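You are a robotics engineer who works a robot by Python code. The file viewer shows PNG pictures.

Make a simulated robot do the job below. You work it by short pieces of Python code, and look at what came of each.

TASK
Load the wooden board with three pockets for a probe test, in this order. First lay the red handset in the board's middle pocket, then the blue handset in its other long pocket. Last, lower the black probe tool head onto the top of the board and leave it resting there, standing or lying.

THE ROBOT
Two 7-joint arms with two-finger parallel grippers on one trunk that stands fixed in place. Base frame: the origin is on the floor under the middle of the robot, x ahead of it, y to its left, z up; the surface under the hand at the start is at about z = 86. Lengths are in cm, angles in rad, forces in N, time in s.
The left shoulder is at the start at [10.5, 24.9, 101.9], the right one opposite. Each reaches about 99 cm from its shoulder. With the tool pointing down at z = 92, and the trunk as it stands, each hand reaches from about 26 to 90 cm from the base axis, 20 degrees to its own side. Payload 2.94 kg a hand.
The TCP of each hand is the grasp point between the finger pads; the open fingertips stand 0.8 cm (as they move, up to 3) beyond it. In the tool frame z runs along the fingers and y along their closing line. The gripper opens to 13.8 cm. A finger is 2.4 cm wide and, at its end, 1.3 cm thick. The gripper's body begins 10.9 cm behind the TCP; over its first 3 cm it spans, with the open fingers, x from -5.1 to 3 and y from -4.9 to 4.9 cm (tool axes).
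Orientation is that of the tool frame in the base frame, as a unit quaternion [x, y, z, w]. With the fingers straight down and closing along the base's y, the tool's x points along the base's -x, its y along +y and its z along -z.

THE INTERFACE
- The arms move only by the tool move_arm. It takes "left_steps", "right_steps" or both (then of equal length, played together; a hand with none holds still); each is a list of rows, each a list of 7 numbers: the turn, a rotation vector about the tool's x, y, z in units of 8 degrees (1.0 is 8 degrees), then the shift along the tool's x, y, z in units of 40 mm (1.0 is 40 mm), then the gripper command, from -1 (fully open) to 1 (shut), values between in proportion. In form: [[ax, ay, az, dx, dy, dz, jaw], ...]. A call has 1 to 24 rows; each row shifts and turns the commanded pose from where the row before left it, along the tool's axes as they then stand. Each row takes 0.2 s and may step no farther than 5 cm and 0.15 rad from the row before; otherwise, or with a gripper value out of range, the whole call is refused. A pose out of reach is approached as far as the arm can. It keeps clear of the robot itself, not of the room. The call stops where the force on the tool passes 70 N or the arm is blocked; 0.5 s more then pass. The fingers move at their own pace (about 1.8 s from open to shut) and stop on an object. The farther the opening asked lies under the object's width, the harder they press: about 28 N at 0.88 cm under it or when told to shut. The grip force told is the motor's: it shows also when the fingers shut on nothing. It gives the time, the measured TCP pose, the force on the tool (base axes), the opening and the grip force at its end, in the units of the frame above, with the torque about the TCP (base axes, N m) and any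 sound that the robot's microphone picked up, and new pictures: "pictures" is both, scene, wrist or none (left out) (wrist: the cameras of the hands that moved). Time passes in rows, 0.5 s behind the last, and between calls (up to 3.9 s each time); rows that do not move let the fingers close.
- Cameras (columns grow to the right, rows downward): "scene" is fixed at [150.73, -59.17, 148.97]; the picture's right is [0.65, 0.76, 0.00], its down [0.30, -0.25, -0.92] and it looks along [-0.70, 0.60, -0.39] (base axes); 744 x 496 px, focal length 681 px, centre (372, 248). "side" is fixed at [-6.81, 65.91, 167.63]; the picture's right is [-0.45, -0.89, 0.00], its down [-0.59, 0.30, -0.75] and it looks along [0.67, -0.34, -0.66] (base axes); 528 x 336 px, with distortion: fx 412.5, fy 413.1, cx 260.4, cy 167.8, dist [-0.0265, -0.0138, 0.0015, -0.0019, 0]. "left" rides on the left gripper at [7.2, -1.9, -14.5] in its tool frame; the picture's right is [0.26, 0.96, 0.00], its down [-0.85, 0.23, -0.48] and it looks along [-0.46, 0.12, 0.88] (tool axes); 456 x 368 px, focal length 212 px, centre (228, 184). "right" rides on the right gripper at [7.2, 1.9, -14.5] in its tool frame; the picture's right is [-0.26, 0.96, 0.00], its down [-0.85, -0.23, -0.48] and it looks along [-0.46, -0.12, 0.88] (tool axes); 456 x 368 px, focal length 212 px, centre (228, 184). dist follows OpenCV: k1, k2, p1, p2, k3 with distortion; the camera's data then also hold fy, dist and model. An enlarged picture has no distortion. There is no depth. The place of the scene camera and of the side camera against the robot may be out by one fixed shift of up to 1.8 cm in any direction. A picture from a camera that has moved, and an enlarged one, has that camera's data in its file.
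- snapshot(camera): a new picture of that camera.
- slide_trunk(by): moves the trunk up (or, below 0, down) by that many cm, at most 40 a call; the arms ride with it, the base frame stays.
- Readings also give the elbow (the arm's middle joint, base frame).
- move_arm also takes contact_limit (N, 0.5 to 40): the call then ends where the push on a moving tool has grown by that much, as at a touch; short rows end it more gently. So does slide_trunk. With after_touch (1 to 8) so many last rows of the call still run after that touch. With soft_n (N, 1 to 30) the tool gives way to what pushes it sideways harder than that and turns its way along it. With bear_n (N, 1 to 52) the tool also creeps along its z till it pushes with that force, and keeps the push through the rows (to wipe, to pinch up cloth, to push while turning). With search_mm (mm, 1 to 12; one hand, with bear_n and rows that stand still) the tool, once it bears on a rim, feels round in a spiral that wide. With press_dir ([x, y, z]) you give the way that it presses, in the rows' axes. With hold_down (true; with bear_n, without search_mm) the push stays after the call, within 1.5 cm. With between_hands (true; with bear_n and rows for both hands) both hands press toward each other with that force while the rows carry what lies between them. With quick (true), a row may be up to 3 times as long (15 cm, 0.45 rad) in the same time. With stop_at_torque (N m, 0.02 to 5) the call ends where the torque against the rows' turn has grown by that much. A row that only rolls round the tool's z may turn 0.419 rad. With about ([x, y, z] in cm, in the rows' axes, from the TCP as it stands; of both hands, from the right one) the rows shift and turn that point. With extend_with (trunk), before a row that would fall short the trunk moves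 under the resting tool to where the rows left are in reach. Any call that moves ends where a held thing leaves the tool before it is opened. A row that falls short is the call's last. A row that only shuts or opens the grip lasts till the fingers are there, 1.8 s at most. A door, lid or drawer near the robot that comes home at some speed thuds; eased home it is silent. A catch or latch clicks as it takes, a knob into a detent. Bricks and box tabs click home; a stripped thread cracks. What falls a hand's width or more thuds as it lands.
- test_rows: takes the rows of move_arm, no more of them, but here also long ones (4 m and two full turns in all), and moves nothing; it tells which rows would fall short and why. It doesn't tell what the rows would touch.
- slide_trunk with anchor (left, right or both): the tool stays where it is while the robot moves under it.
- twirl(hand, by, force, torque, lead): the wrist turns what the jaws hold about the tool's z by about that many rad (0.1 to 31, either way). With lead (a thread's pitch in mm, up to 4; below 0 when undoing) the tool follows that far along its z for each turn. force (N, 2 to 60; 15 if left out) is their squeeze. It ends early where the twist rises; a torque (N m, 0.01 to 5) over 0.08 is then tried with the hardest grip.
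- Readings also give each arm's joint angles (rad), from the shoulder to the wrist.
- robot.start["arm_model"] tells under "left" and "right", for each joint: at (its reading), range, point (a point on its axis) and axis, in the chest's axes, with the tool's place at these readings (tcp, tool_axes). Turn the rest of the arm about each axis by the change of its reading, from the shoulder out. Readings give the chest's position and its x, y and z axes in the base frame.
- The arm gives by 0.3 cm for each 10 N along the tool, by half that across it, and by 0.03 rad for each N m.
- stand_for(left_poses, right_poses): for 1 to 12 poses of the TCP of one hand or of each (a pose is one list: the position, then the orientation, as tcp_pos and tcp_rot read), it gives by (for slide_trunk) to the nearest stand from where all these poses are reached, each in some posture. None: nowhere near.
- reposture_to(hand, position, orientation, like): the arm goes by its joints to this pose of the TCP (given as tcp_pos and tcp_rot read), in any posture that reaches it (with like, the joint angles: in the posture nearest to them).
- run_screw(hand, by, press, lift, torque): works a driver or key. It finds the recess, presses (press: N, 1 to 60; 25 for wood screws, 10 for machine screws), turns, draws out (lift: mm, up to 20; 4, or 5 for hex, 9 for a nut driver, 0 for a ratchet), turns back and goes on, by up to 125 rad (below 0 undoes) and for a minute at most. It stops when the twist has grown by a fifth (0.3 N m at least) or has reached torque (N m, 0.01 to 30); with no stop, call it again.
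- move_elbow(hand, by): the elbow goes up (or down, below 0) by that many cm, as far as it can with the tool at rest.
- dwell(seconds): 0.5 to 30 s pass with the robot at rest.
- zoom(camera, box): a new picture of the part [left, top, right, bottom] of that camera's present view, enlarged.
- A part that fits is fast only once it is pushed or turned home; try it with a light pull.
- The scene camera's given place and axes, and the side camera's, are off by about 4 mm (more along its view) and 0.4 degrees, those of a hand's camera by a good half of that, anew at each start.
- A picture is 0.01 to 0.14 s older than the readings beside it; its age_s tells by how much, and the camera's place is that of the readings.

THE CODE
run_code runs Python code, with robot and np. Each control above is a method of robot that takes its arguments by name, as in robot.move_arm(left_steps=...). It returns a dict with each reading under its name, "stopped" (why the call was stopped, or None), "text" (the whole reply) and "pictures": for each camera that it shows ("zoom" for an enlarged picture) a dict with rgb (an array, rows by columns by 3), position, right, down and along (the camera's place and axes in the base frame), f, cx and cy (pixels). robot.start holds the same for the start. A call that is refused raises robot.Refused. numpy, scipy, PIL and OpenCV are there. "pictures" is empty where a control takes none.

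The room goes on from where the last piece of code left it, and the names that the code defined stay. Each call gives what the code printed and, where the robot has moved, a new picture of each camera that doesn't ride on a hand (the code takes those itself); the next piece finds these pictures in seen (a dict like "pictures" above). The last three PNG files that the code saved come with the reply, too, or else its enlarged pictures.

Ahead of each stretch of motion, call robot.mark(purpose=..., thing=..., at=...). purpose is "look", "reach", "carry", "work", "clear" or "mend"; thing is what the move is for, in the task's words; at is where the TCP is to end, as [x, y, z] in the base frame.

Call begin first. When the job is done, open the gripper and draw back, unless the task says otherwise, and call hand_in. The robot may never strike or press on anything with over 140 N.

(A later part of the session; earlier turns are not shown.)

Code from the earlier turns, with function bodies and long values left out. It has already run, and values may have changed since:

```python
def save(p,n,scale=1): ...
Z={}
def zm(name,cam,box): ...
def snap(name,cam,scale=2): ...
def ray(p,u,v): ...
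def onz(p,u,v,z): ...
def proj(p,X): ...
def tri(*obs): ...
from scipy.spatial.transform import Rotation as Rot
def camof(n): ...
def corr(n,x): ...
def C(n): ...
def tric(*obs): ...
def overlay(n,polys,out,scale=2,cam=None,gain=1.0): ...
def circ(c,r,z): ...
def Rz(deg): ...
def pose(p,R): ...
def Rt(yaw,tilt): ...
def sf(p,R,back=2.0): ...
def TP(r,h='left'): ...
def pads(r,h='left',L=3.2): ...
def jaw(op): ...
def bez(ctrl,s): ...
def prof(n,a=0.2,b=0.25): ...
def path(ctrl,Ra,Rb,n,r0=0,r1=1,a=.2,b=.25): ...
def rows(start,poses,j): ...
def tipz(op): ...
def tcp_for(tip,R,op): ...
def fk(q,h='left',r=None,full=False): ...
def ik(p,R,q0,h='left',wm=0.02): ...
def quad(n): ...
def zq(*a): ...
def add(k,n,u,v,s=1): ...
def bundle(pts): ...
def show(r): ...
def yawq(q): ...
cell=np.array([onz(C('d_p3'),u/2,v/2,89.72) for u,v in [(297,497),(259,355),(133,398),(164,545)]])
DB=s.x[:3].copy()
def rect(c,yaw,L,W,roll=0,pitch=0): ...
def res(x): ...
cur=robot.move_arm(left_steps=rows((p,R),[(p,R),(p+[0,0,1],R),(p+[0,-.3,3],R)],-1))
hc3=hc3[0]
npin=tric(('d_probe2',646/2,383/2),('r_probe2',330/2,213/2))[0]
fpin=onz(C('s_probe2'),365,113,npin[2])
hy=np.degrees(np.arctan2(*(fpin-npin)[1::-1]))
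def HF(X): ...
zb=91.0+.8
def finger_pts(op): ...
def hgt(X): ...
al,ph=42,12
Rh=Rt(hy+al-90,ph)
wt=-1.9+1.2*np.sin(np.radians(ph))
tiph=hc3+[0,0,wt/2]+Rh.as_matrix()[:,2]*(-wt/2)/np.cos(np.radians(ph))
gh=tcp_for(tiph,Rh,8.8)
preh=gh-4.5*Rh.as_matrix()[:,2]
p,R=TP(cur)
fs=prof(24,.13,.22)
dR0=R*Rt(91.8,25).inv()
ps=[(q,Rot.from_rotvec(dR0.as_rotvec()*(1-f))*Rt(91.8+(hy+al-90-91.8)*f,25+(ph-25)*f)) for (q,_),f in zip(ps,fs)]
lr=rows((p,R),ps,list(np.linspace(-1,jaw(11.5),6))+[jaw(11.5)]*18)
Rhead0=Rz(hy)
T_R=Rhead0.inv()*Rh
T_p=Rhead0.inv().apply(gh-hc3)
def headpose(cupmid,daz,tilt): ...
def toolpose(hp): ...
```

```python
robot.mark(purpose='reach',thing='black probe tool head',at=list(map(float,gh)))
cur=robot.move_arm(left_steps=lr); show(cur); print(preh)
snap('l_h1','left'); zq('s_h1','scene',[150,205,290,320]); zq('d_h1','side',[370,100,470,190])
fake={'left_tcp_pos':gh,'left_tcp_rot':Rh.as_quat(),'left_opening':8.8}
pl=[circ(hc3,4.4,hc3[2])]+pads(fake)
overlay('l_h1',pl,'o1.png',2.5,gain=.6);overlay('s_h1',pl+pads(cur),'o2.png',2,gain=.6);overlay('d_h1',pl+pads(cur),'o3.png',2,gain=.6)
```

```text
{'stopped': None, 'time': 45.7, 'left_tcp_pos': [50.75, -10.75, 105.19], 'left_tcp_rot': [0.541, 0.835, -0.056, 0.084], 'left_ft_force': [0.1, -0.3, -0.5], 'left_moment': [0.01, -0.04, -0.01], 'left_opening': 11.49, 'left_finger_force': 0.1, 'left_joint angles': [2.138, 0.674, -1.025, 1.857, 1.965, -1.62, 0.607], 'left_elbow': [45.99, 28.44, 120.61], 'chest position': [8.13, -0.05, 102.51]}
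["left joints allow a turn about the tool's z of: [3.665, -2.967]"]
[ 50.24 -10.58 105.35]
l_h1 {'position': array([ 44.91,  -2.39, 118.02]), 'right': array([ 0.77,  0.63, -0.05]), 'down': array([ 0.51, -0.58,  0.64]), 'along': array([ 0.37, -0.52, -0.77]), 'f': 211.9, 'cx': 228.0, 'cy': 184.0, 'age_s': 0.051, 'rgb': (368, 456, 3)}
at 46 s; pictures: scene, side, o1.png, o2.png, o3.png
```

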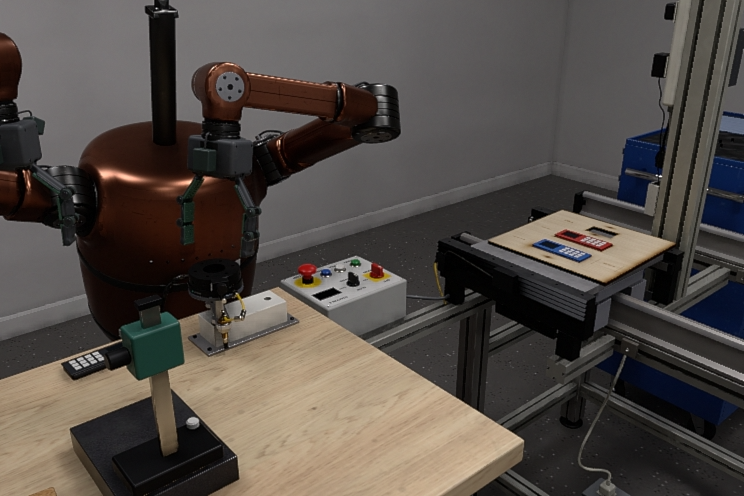

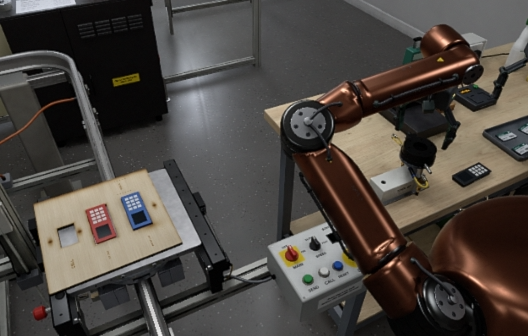

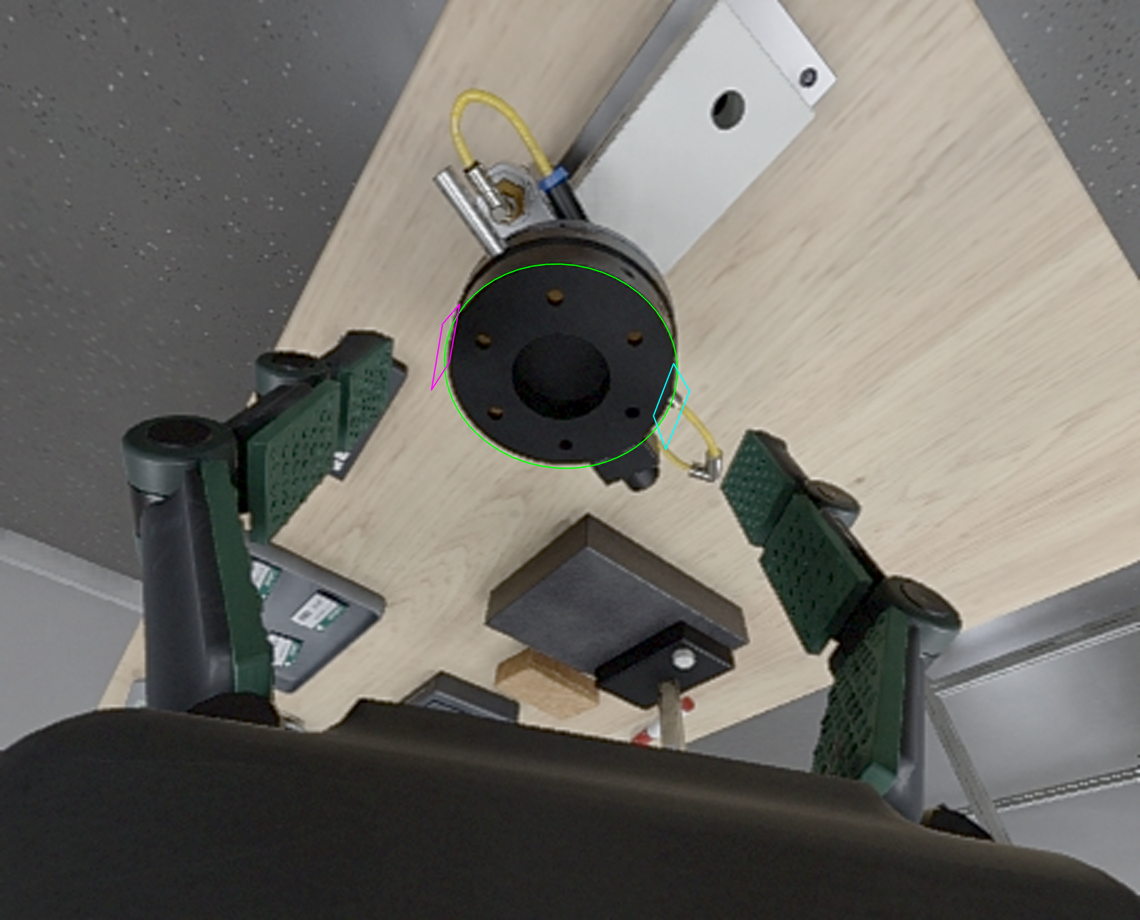

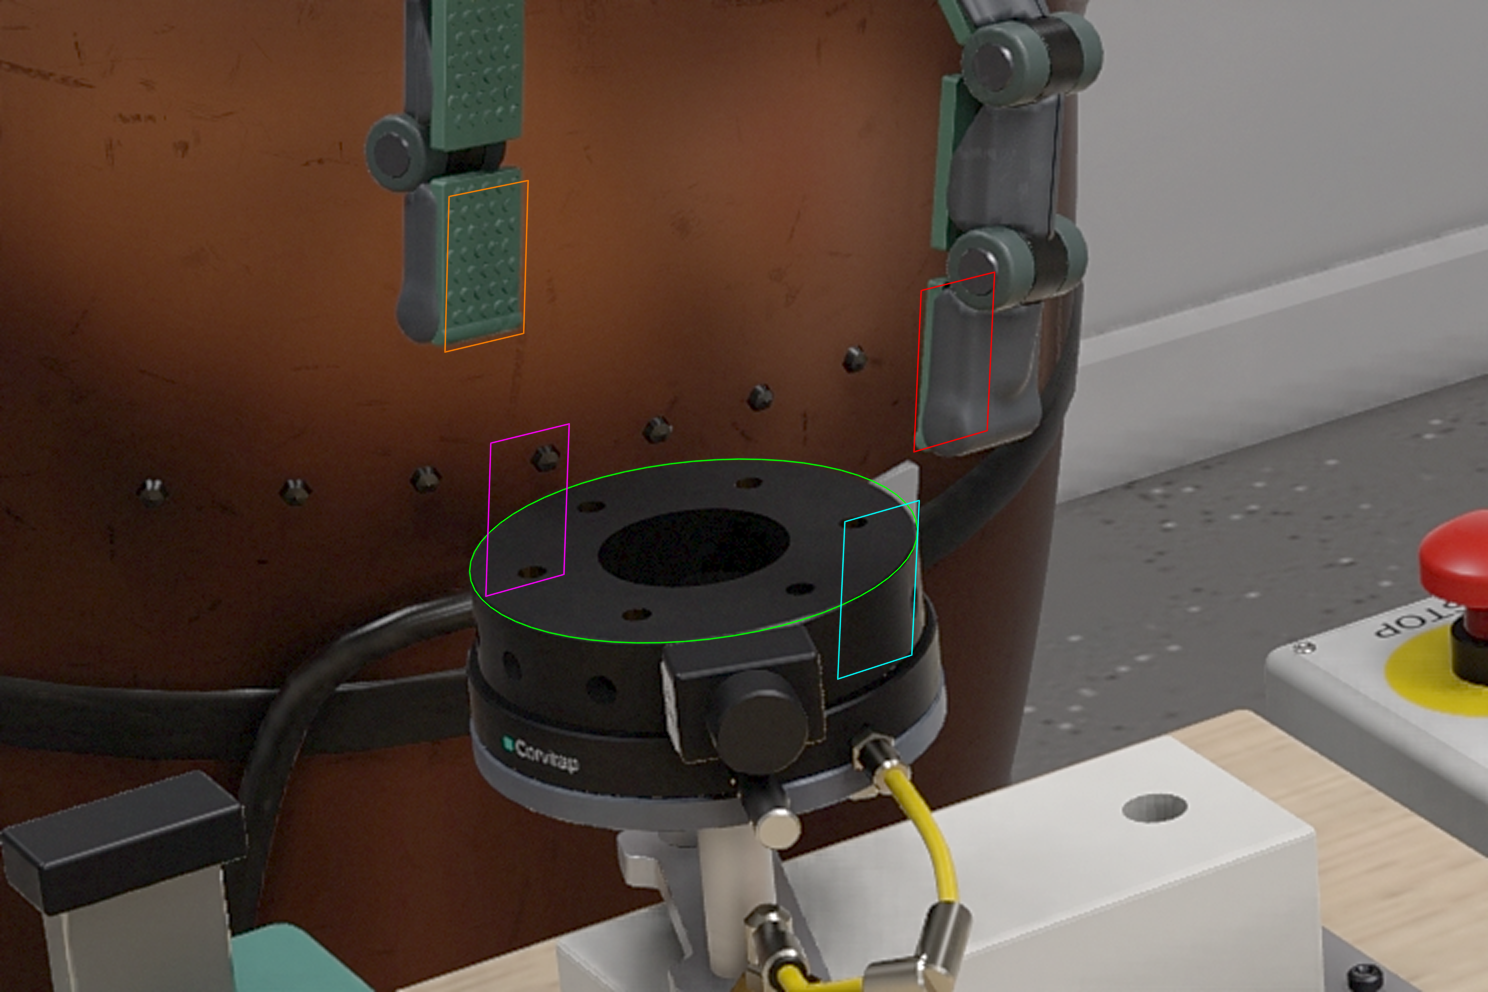

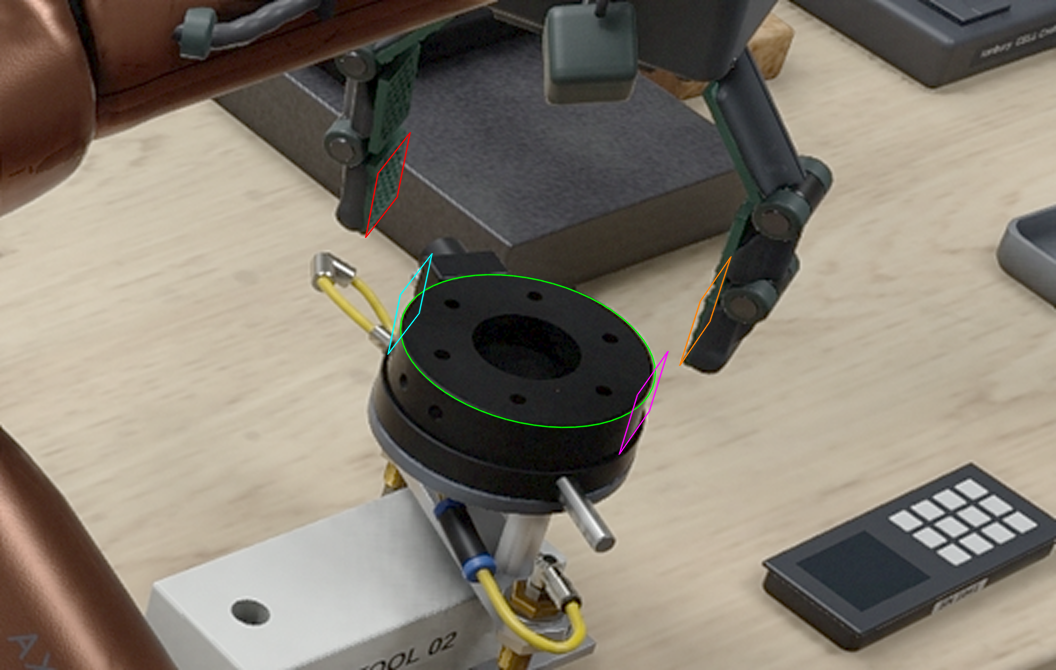

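```python
p,R=TP(cur); tgt=gh+[.12,-.04,-.08]
cur=robot.move_arm(left_steps=rows((p,R),path([p,tgt-2*Rh.as_matrix()[:,2],tgt],R,Rh,6,b=.65),[jaw(x) for x in(11.1,11.1,10.7,10.7,10.3,10.3)])); e=TP(cur)[0]-gh; print(e,cur['stopped'],cur['left_ft_force'])
if cur['stopped'] is None and np.linalg.norm(e[:2])<.3 and -.22<e[2]<.12:
    cur=robot.move_arm(left_steps=[[0,0,0,0,0,0,1]]); show(cur)
cur5=cur
snap('l_h2','left'); zq('s_h2','scene',[150,235,290,360])
pl=[circ(hc3,4.4,hc3[2])]+pads(cur)
overlay('l_h2',pl,'o1.png',2.5,gain=.6);overlay('s_h2',pl,'o2.png',2,gain=.6)
```

```text
rows 6 max step 1.26 cm 0.003 rad
[ 0.2  -0.11  0.04] None [-0.1, 0.1, -0.9]
{'stopped': None, 'time': 48.9, 'left_tcp_pos': [50.65, -11.49, 100.84], 'left_tcp_rot': [0.544, 0.832, -0.057, 0.088], 'left_ft_force': [-2.5, 0.6, 1.1], 'left_moment': [0.01, 0.01, -0.03], 'left_opening': 8.77, 'left_finger_force': 27.6, 'left_joint angles': [2.094, 0.668, -1.075, 1.925, 1.902, -1.545, 0.63], 'left_elbow': [47.04, 28.54, 118.78], 'chest position': [7.95, -0.07, 102.26]}
["left joints allow a turn about the tool's z of: [3.665, -2.967]"]
l_h2 {'position': array([ 44.93,  -3.07, 113.64]), 'right': array([ 0.78,  0.62, -0.06]), 'down': array([ 0.5 , -0.58,  0.64]), 'along': array([ 0.37, -0.53, -0.76]), 'f': 211.9, 'cx': 228.0, 'cy': 184.0, 'age_s': 0.021, 'rgb': (368, 456, 3)}
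at 49 s; pictures: scene, side, s_h2.png, o1.png, o2.png
```

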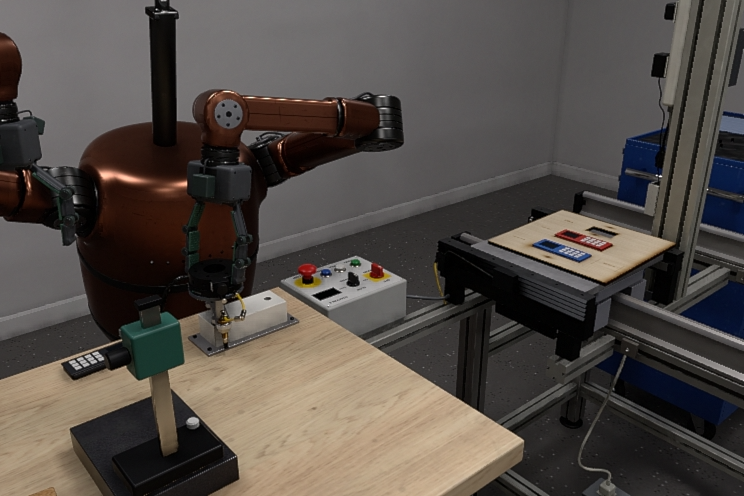

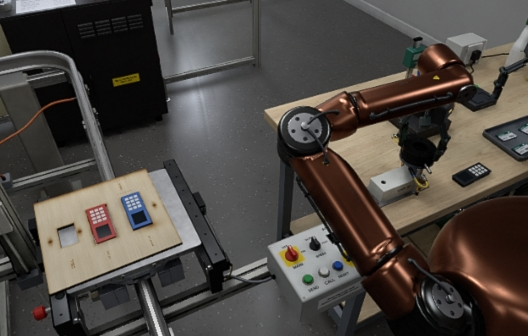

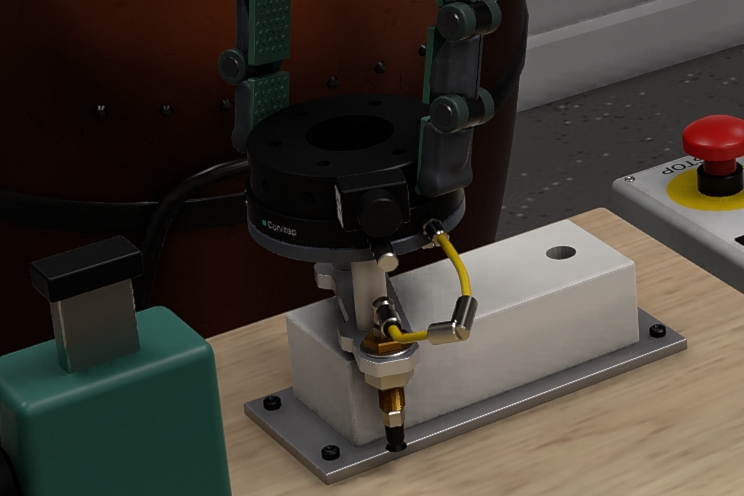

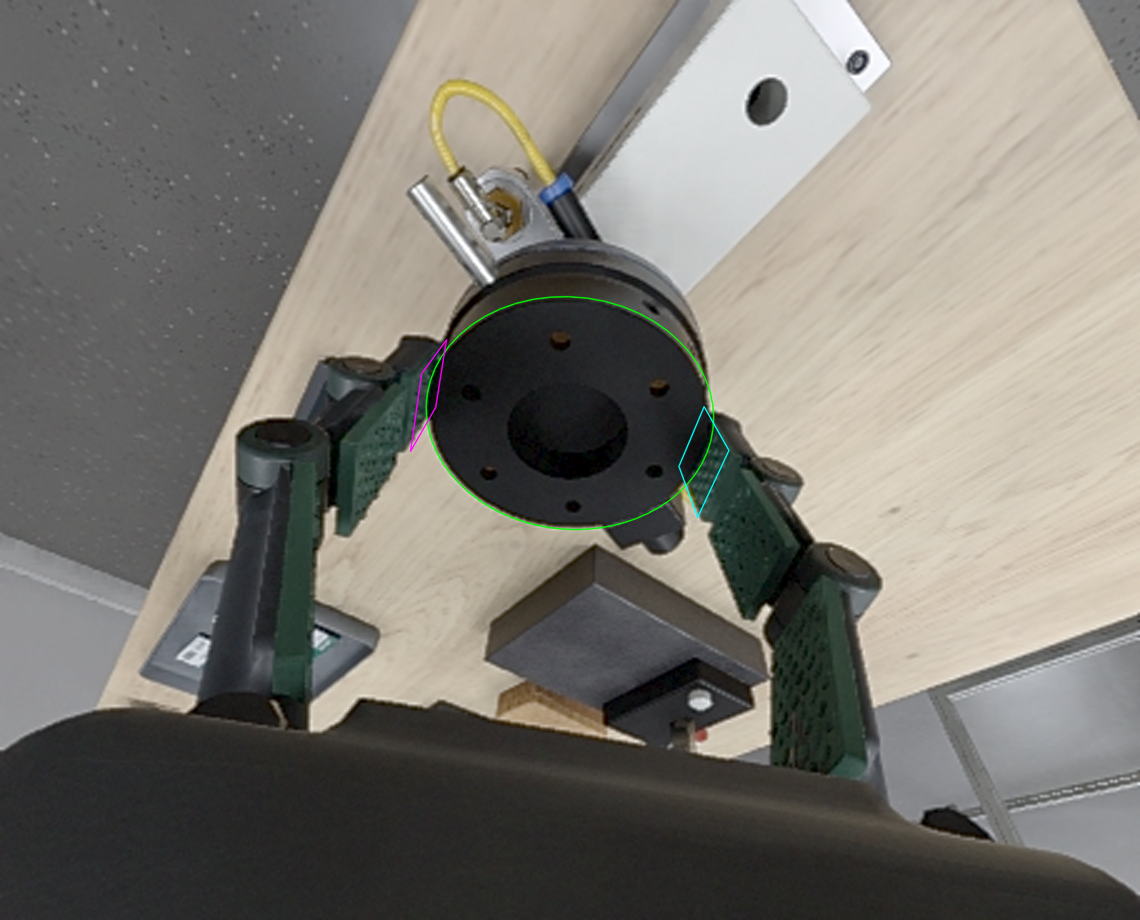

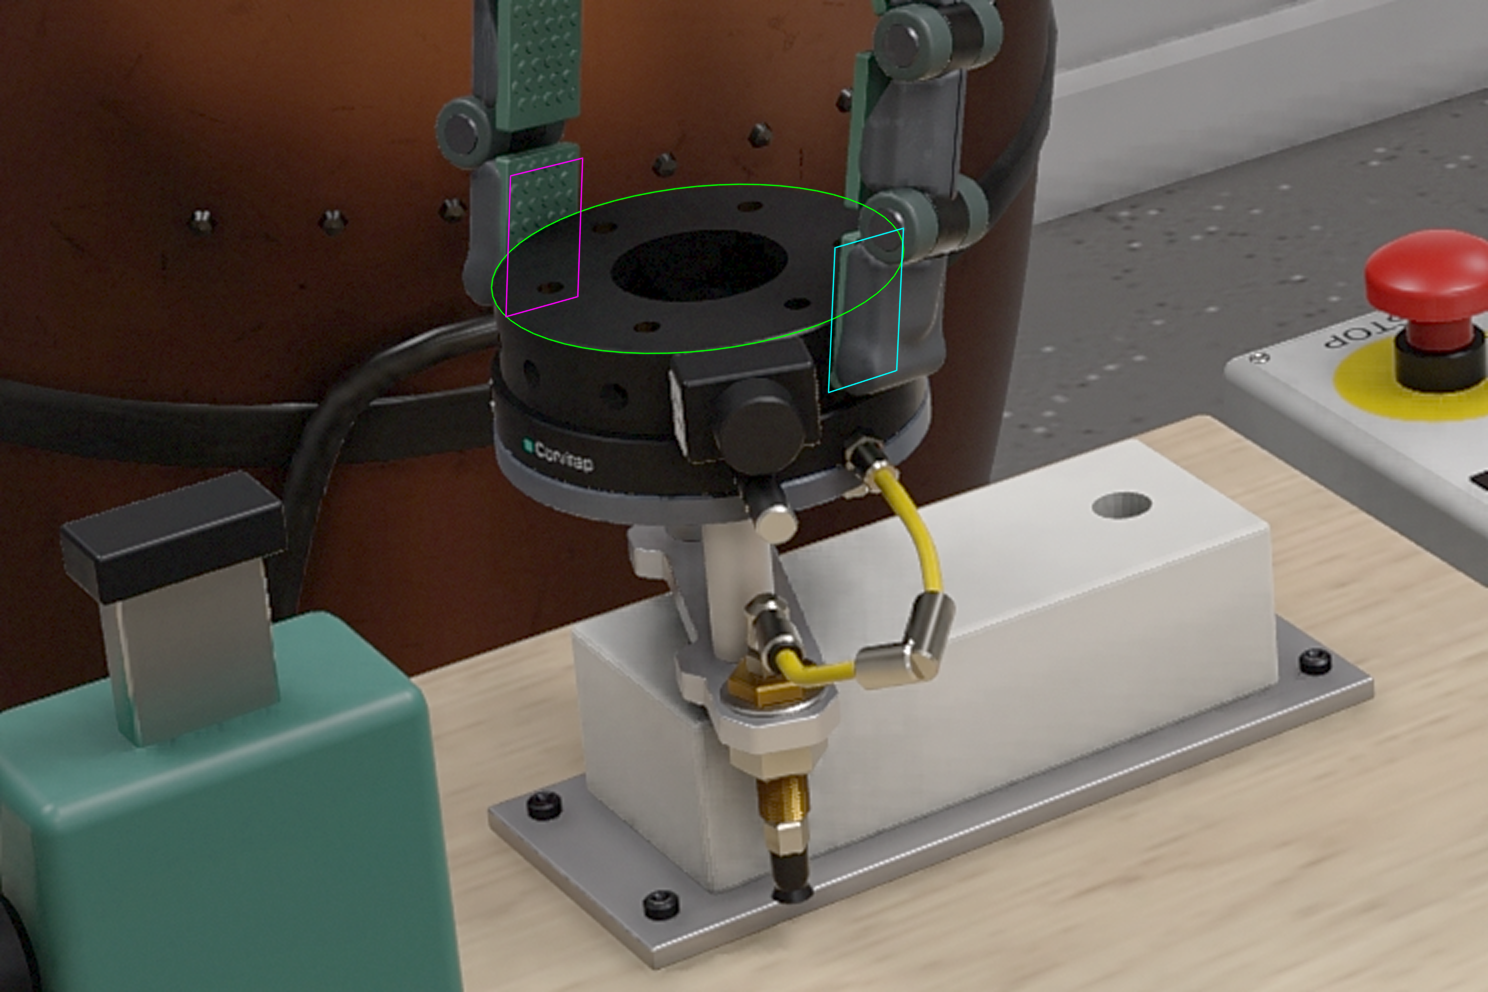

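```python
p,R=TP(cur); T_R=Rhead0.inv()*R; T_p=Rhead0.inv().apply(p-hc3)
robot.mark(purpose='carry',thing='black probe tool head',at=[58.5,70.8,96.5])
ps=[(p+[0,0,z],R) for z in (.25,.7,1.3,2.0,2.8,3.6,4.4,5.2,5.9,6.3,6.3,6.3)]
cur=robot.move_arm(left_steps=rows((p,R),ps,1),contact_limit=25); show(cur)
snap('l_h3','left'); zq('s_h3','scene',[150,225,290,350]); zq('d_h3','side',[375,115,475,205])
def headnow(r):
    p,R=TP(r); Rw=R*T_R.inv(); return p-Rw.apply(T_p),Rw
def hmodel(hp): return [hp[0]+hp[1].apply(c) for c in (circ([0,0],4.4,0),circ([0,0],4.7,-3.85),circ([5.1,0],.45,-13.05),circ([-5.1,0],.45,-13.05))]
pl=hmodel(headnow(cur))
overlay('l_h3',pl,'o1.png',2.5,gain=.6);overlay('s_h3',pl,'o2.png',2,gain=.6);overlay('d_h3',pl,'o3.png',2.5,gain=.6)
```

```text
rows 12 max step 0.80 cm 0.000 rad
{'stopped': None, 'time': 52.1, 'left_tcp_pos': [50.84, -11.45, 107.07], 'left_tcp_rot': [0.544, 0.832, -0.058, 0.087], 'left_ft_force': [-1.0, 0.2, -8.5], 'left_moment': [0.01, 0.03, 0.01], 'left_opening': 8.77, 'left_finger_force': 26.9, 'left_joint angles': [2.173, 0.66, -1.011, 1.806, 1.986, -1.641, 0.586], 'left_elbow': [45.81, 27.7, 121.64], 'chest position': [8.04, -0.15, 102.37]}
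["left joints allow a turn about the tool's z of: [3.665, -2.967]"]
l_h3 {'position': array([ 44.99,  -3.1 , 119.85]), 'right': array([ 0.78,  0.62, -0.06]), 'down': array([ 0.51, -0.58,  0.64]), 'along': array([ 0.37, -0.53, -0.77]), 'f': 211.9, 'cx': 228.0, 'cy': 184.0, 'age_s': 0.039, 'rgb': (368, 456, 3)}
at 52 s; pictures: scene, side, o1.png, o2.png, o3.png
```

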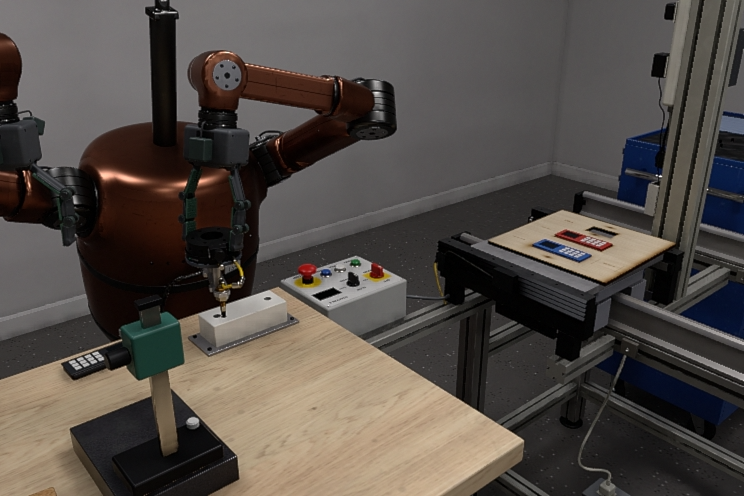

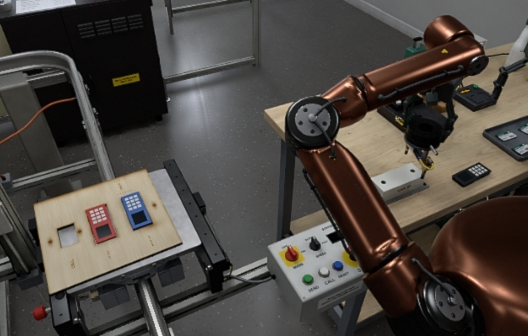

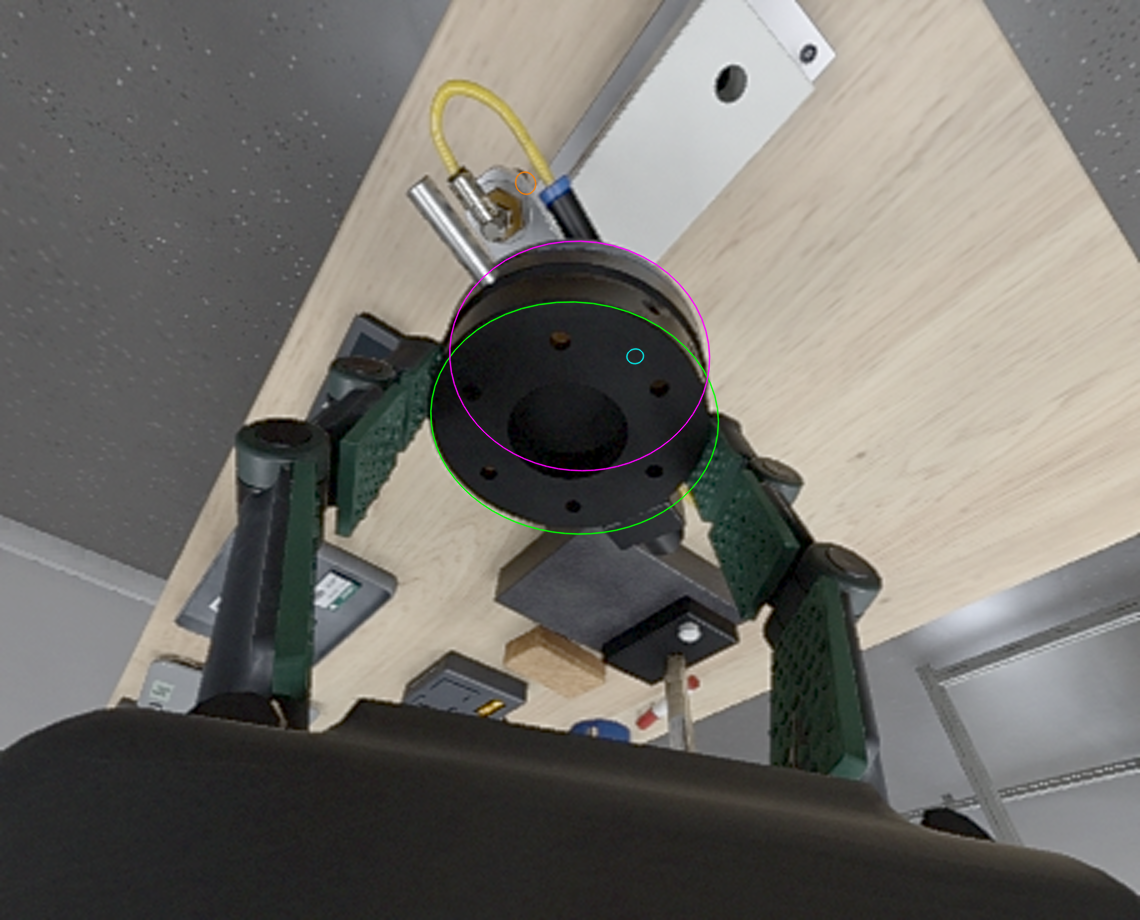

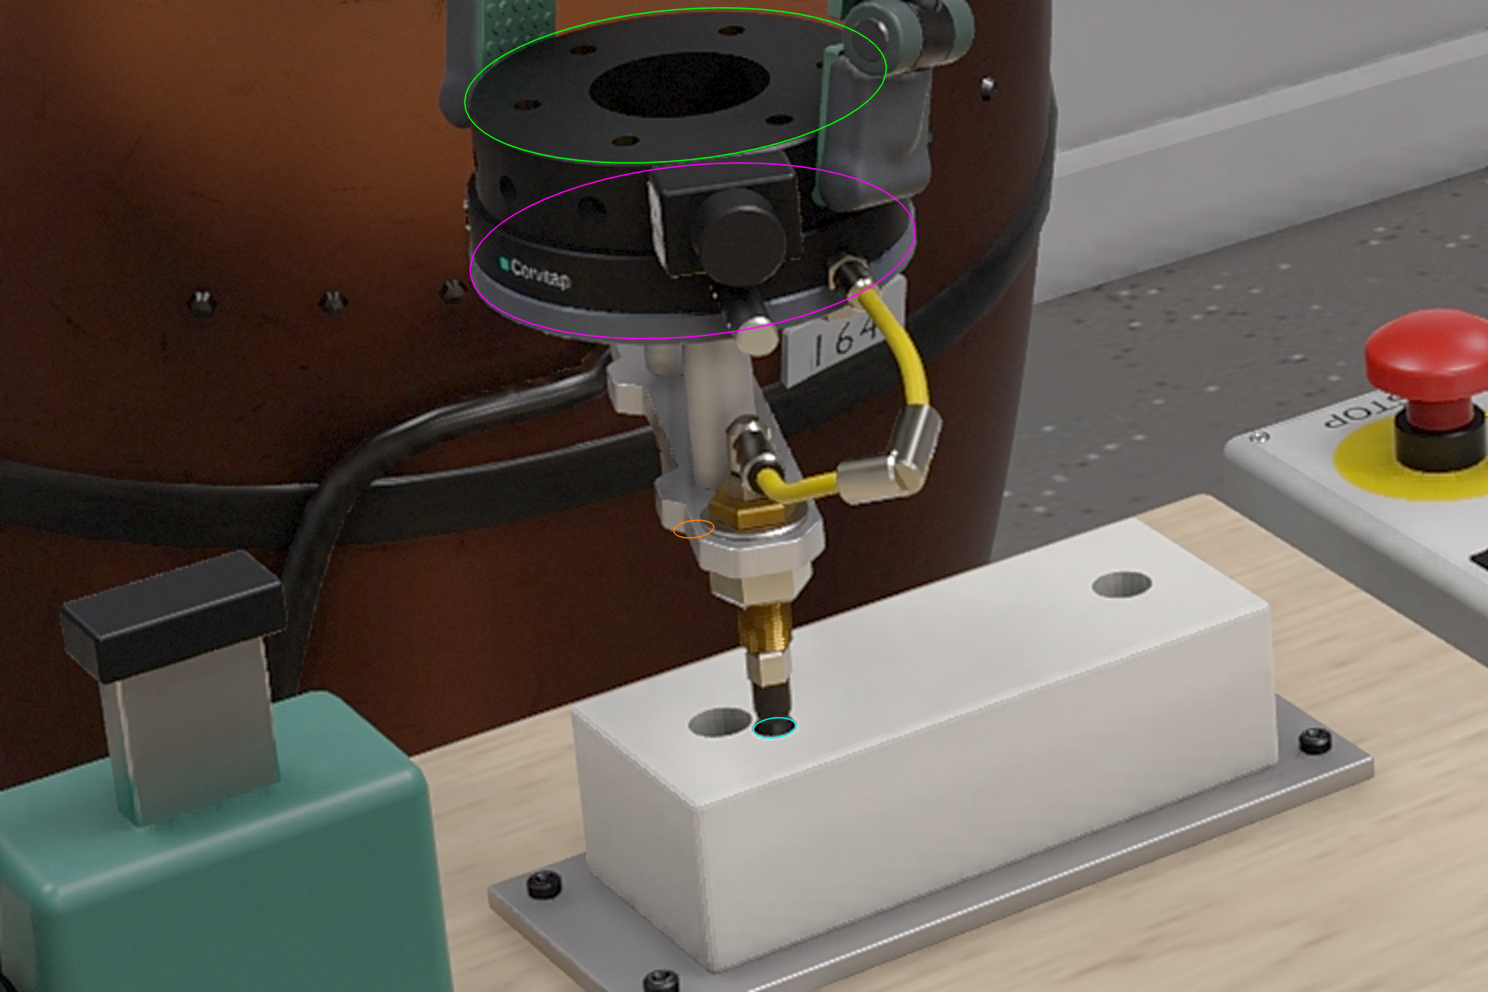

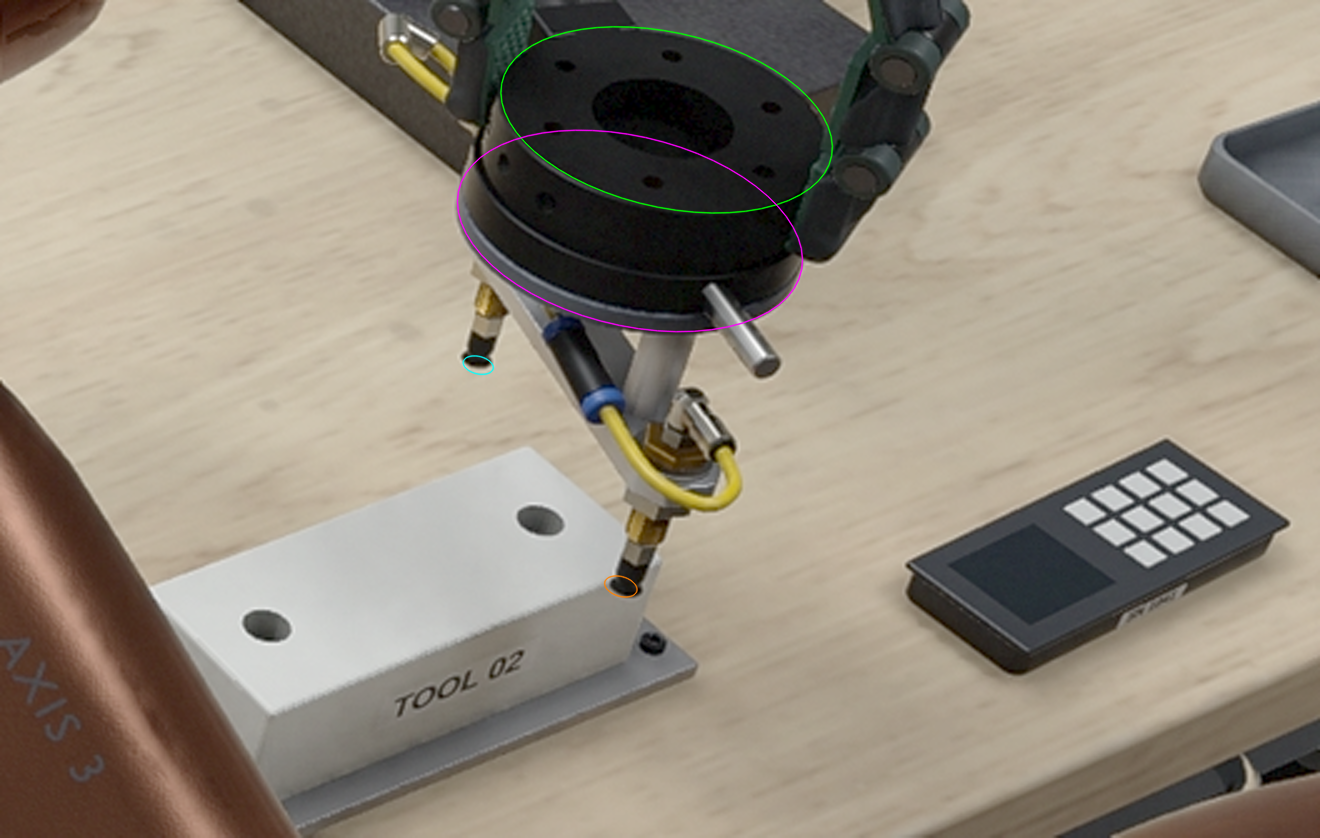

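```python
bc=quad('b').mean(0)+DB; BR=Rz(1.83).as_matrix()[:2,:2]
def sdbox(X,c,h):
    q=np.abs((X-c[:2])@BR)-h; return np.linalg.norm(np.maximum(q,0),axis=-1)+np.minimum(q.max(-1),0)
boxes=[(quad('p1').mean(0)+DB,np.array([6.25,2.55])),(quad('p2').mean(0)+DB,np.array([6.3,2.65])),(cell.mean(0)+DB,np.array([3.45,2.05]))]
def woodm(X): return np.minimum(-sdbox(X,bc,np.array([15,15]))*.8,np.min([sdbox(X,c,h) for c,h in boxes],0))
HP=[circ([0,0],4.7,-3.85),circ([0,0],4.7,-2.05)]
for su in(-1,1):
    for r_,w in [(.45,-13.05),(.5,-11.9),(.55,-11.1),(1.1,-10.0),(1.35,-9.15)]: HP.append(circ([su*5.1,0],r_,w)[::4])
    HP.append(np.array([[su*u,-1.65,-9.15] for u in(2,3,4.2)]))
HP=np.vstack(HP); out=[]
for daz in range(-210,-84,5):
    o,Rw=headpose([0,0,0],daz,65.2); W=o+Rw.apply(HP); W=W[W[:,2]<1.3]; K=o+Rw.apply([[5.1,-.45,-13.05],[-5.1,-.45,-13.05],[0,-4.7,-3.85]])
    G=np.stack(np.meshgrid(np.arange(58,86,.2),np.arange(55,85,.2)),-1).reshape(-1,2)
    m=np.min([woodm(G+k[:2])*(1 if i<2 else .6) for i,k in enumerate(K)],0); ok=np.where(m>.5)[0]
    if not len(ok): continue
    dh=np.min([sdbox(G[ok,None]+W[None,:,:2],c,h) for c,h in boxes[:2]],0)
    low=dh[:,W[:,2]<.75].min(1); al_=dh.min(1); sc_=np.minimum(m[ok],low+.3)+.1*al_; i=sc_.argmax()
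    print(daz,G[ok[i]],'margin %.2f low-parts %.2f all %.2f'%(m[ok[i]],low[i],al_[i]),(G[ok[i]]+K[:,:2]).round(1).tolist())
```

```text
-210 [67.6 69.8] margin 1.36 low-parts 1.05 all 0.93 [[65.1, 65.4], [70.2, 74.2], [58.8, 74.9]]
-205 [68.  69.8] margin 1.34 low-parts 0.97 all 0.82 [[65.8, 65.2], [70.2, 74.4], [58.8, 74.1]]
-200 [81.8 78.4] margin 1.09 low-parts 1.75 all 1.10 [[80.1, 73.6], [83.5, 83.2], [72.3, 81.9]]
-195 [67.8 70. ] margin 0.92 low-parts 0.77 all 0.77 [[66.5, 65.1], [69.1, 74.9], [58.0, 72.6]]
-190 [67.8 69.8] margin 0.82 low-parts 0.69 all 0.69 [[66.9, 64.8], [68.7, 74.8], [57.8, 71.6]]
-185 [68.  69.8] margin 0.85 low-parts 0.71 all 0.71 [[67.6, 64.7], [68.4, 74.9], [57.9, 70.7]]
-180 [68.6 60.6] margin 0.97 low-parts 0.65 all 0.33 [[68.6, 55.5], [68.6, 65.7], [58.5, 60.6]]
-175 [68.6 60.4] margin 0.97 low-parts 0.63 all 0.63 [[69.0, 55.3], [68.2, 65.5], [58.5, 59.5]]
-170 [68.6 60.4] margin 1.01 low-parts 0.64 all 0.64 [[69.5, 55.4], [67.7, 65.4], [58.6, 58.6]]
-165 [68.6 60.4] margin 1.09 low-parts 0.83 all 0.68 [[69.9, 55.5], [67.3, 65.3], [58.8, 57.8]]
-160 [68.6 60.6] margin 1.21 low-parts 0.90 all 0.83 [[70.3, 55.8], [66.9, 65.4], [59.1, 57.1]]
-155 [68.6 60.8] margin 1.32 low-parts 0.97 all 0.92 [[70.8, 56.2], [66.4, 65.4], [59.4, 56.5]]
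-150 [68.8 61.2] margin 1.13 low-parts 0.82 all 0.82 [[71.4, 56.8], [66.3, 65.6], [60.0, 56.1]]
-145 [68.6 70.2] margin 1.23 low-parts 0.74 all -0.39 [[71.5, 66.0], [65.7, 74.4], [60.3, 64.4]]
-140 [68.2 70. ] margin 1.16 low-parts 0.68 all -0.53 [[71.5, 66.1], [64.9, 73.9], [60.4, 63.5]]
-135 [67.2 69.8] margin 1.04 low-parts 0.56 all -0.60 [[70.8, 66.2], [63.6, 73.4], [60.0, 62.6]]
-130 [66.2 69.6] margin 0.89 low-parts 0.42 all -0.62 [[70.1, 66.3], [62.3, 72.9], [59.7, 61.8]]
-125 [63.6 69.2] margin 0.65 low-parts 0.40 all -0.73 [[67.8, 66.3], [59.4, 72.1], [57.8, 60.9]]
-120 [62.4 80.4] margin 0.59 low-parts 2.59 all 1.74 [[66.8, 77.9], [58.0, 83.0], [57.3, 71.6]]
-115 [62.  80.6] margin 0.77 low-parts 2.91 all 2.26 [[66.6, 78.4], [57.4, 82.8], [57.7, 71.4]]
-110 [61.8 80.8] margin 0.89 low-parts 3.25 all 2.81 [[66.6, 79.1], [57.0, 82.5], [58.3, 71.3]]
-105 [61.8 80.2] margin 0.76 low-parts 2.86 all 2.61 [[66.7, 78.9], [56.9, 81.5], [59.2, 70.4]]
-100 [62.  81.6] margin 0.92 low-parts 2.35 all 1.50 [[67.0, 80.7], [57.0, 82.5], [60.2, 71.6]]
-95 [62.4 81.6] margin 1.24 low-parts 1.06 all 0.22 [[67.5, 81.2], [57.3, 82.0], [61.5, 71.5]]
-90 [62.  82.6] margin 0.88 low-parts 0.68 all 0.50 [[67.1, 82.6], [56.9, 82.6], [62.0, 72.5]]
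-85 [79.6 83. ] margin 0.84 low-parts 0.59 all 0.34 [[84.7, 83.4], [74.5, 82.6], [80.5, 72.9]]
at 52 s; pictures: none, as the robot has not moved
```

```python
p,R=TP(cur); o,Rw=headnow(cur); cm0=o+Rw.apply([0,-.45,-13.05]); dR0=Rw*Rhead0.inv()
cmT=np.array([62.35,81.45,90.11]); dazT=-97.
N=32; ctrl=[cm0,cm0+[2,8,5],[58,45,100],cmT+[-1,-8,8],cmT+[0,0,2.0]]
cp=path(ctrl,R,R,N,a=.25,b=.3); fs=prof(N,.25,.3); ps=[]
sm=lambda x:(lambda y:y*y*(3-2*y))(np.clip(x,0,1))
for (c,_),f in zip(cp,fs):
    Rw_=Rot.from_rotvec(dR0.as_rotvec()*(1-f))*headpose(c,hy-90+(dazT-hy+90)*f,28*sm((f-.5)/.5))[1]
    ps.append(toolpose((c-Rw_.apply([0,-.45,-13.05]),Rw_)))
print(np.array([np.r_[c,q] for (c,_),(q,_) in zip(cp,ps)])[::3])
tail=[toolpose(headpose(cmT,dazT,t)) for t in (28,40,52,66)]; tail.append((tail[-1][0]-10*tail[-1][1].as_matrix()[:,2],tail[-1][1]))
print(robot.test_rows(left_steps=rows((p,R),ps[1::2]+tail,1))['text'])
N=24; cp=path(ctrl,R,R,N,a=.17,b=.2); print(np.linalg.norm(np.diff([c for c,_ in cp],axis=0),axis=1).max())
lr=rows((p,R),ps,1)
```

```text
[[ 50.82 -11.93  93.47  50.89 -11.23 107.2 ]
 [ 51.48  -8.36  94.75  51.55  -7.66 108.48]
 [ 52.68  -0.08  96.24  52.73   0.61 109.97]
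 [ 54.2   11.87  97.4   54.23  12.56 111.13]
 [ 55.67  24.13  98.02  55.68  24.82 111.75]
 [ 57.1   36.4   98.21  57.08  37.07 111.94]
 [ 58.52  48.68  97.98  58.21  48.01 111.71]
 [ 59.93  60.94  97.18  59.23  57.83 110.56]
 [ 61.18  71.7   95.66  60.27  66.68 108.43]
 [ 61.98  78.46  93.73  61.06  72.76 106.21]
 [ 62.33  81.28  92.24  61.43  75.48 104.67]]
rows 21 max step 10.00 cm 0.244 rad
every row is in reach
4.888079422090019
rows 32 max step 4.12 cm 0.064 rad
at 52 s; pictures: scene, side
```

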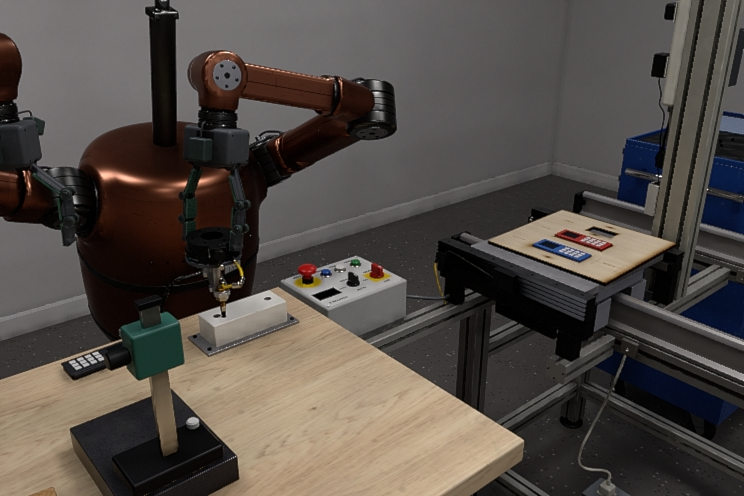

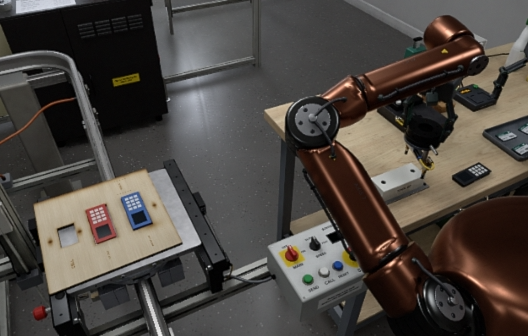

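```python
fs=prof(24,.17,.2); ps=[]
for (c,_),f in zip(cp,fs):
    Rw_=Rot.from_rotvec(dR0.as_rotvec()*(1-f))*headpose(c,hy-90+(dazT-hy+90)*f,28*sm((f-.5)/.5))[1]
    ps.append(toolpose((c-Rw_.apply([0,-.45,-13.05]),Rw_)))
lr=rows((p,R),ps,1); t=robot.test_rows(left_steps=lr)['text']; print(t)
if 'every row' in t:
    robot.mark(purpose='carry',thing='black probe tool head',at=list(map(float,toolpose(headpose(cmT,dazT,65.2))[0])))
    cur=robot.move_arm(left_steps=lr); show(cur); print(ps[-1][0])
    snap('l_h4','left'); zq('s_h4','scene',[510,140,630,250]); zq('d_h4','side',[20,190,140,305])
    hp=headnow(cur); pl=hmodel(hp); print(hp[0]+hp[1].apply([[5.1,-.45,-13.05],[-5.1,-.45,-13.05]]))
    overlay('l_h4',pl+[quad('b')+DB,cell+DB],'o1.png',2.5,gain=.6);pl=[a-DB for a in pl];overlay('s_h4',pl,'o2.png',2,gain=.6);overlay('d_h4',pl,'o3.png',2.5,gain=.6)
```

```text
rows 24 max step 4.89 cm 0.075 rad
every row is in reach
{'stopped': None, 'time': 58.2, 'left_tcp_pos': [61.42, 75.71, 104.61], 'left_tcp_rot': [0.469, 0.865, 0.176, 0.009], 'left_ft_force': [-0.6, 0.6, -8.3], 'left_moment': [-0.13, 0.06, 0.01], 'left_opening': 8.77, 'left_finger_force': 27.6, 'left_joint angles': [1.693, 1.663, -1.11, 1.194, 1.422, -1.728, -1.1], 'left_elbow': [25.56, 57.91, 114.58], 'chest position': [8.05, -0.05, 102.34]}
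["left joints allow a turn about the tool's z of: [1.92, -4.014]"]
[ 61.45  75.66 104.55]
l_h4 {'position': array([ 53.32,  76.36, 118.78]), 'right': array([0.64, 0.69, 0.34]), 'down': array([ 0.58, -0.72,  0.39]), 'along': array([ 0.51, -0.05, -0.86]), 'f': 211.9, 'cx': 228.0, 'cy': 184.0, 'age_s': 0.052, 'rgb': (368, 456, 3)}
[[67.41 80.79 92.15]
 [57.28 82.03 92.11]]
at 58 s; pictures: scene, side, o1.png, o2.png, o3.png
```

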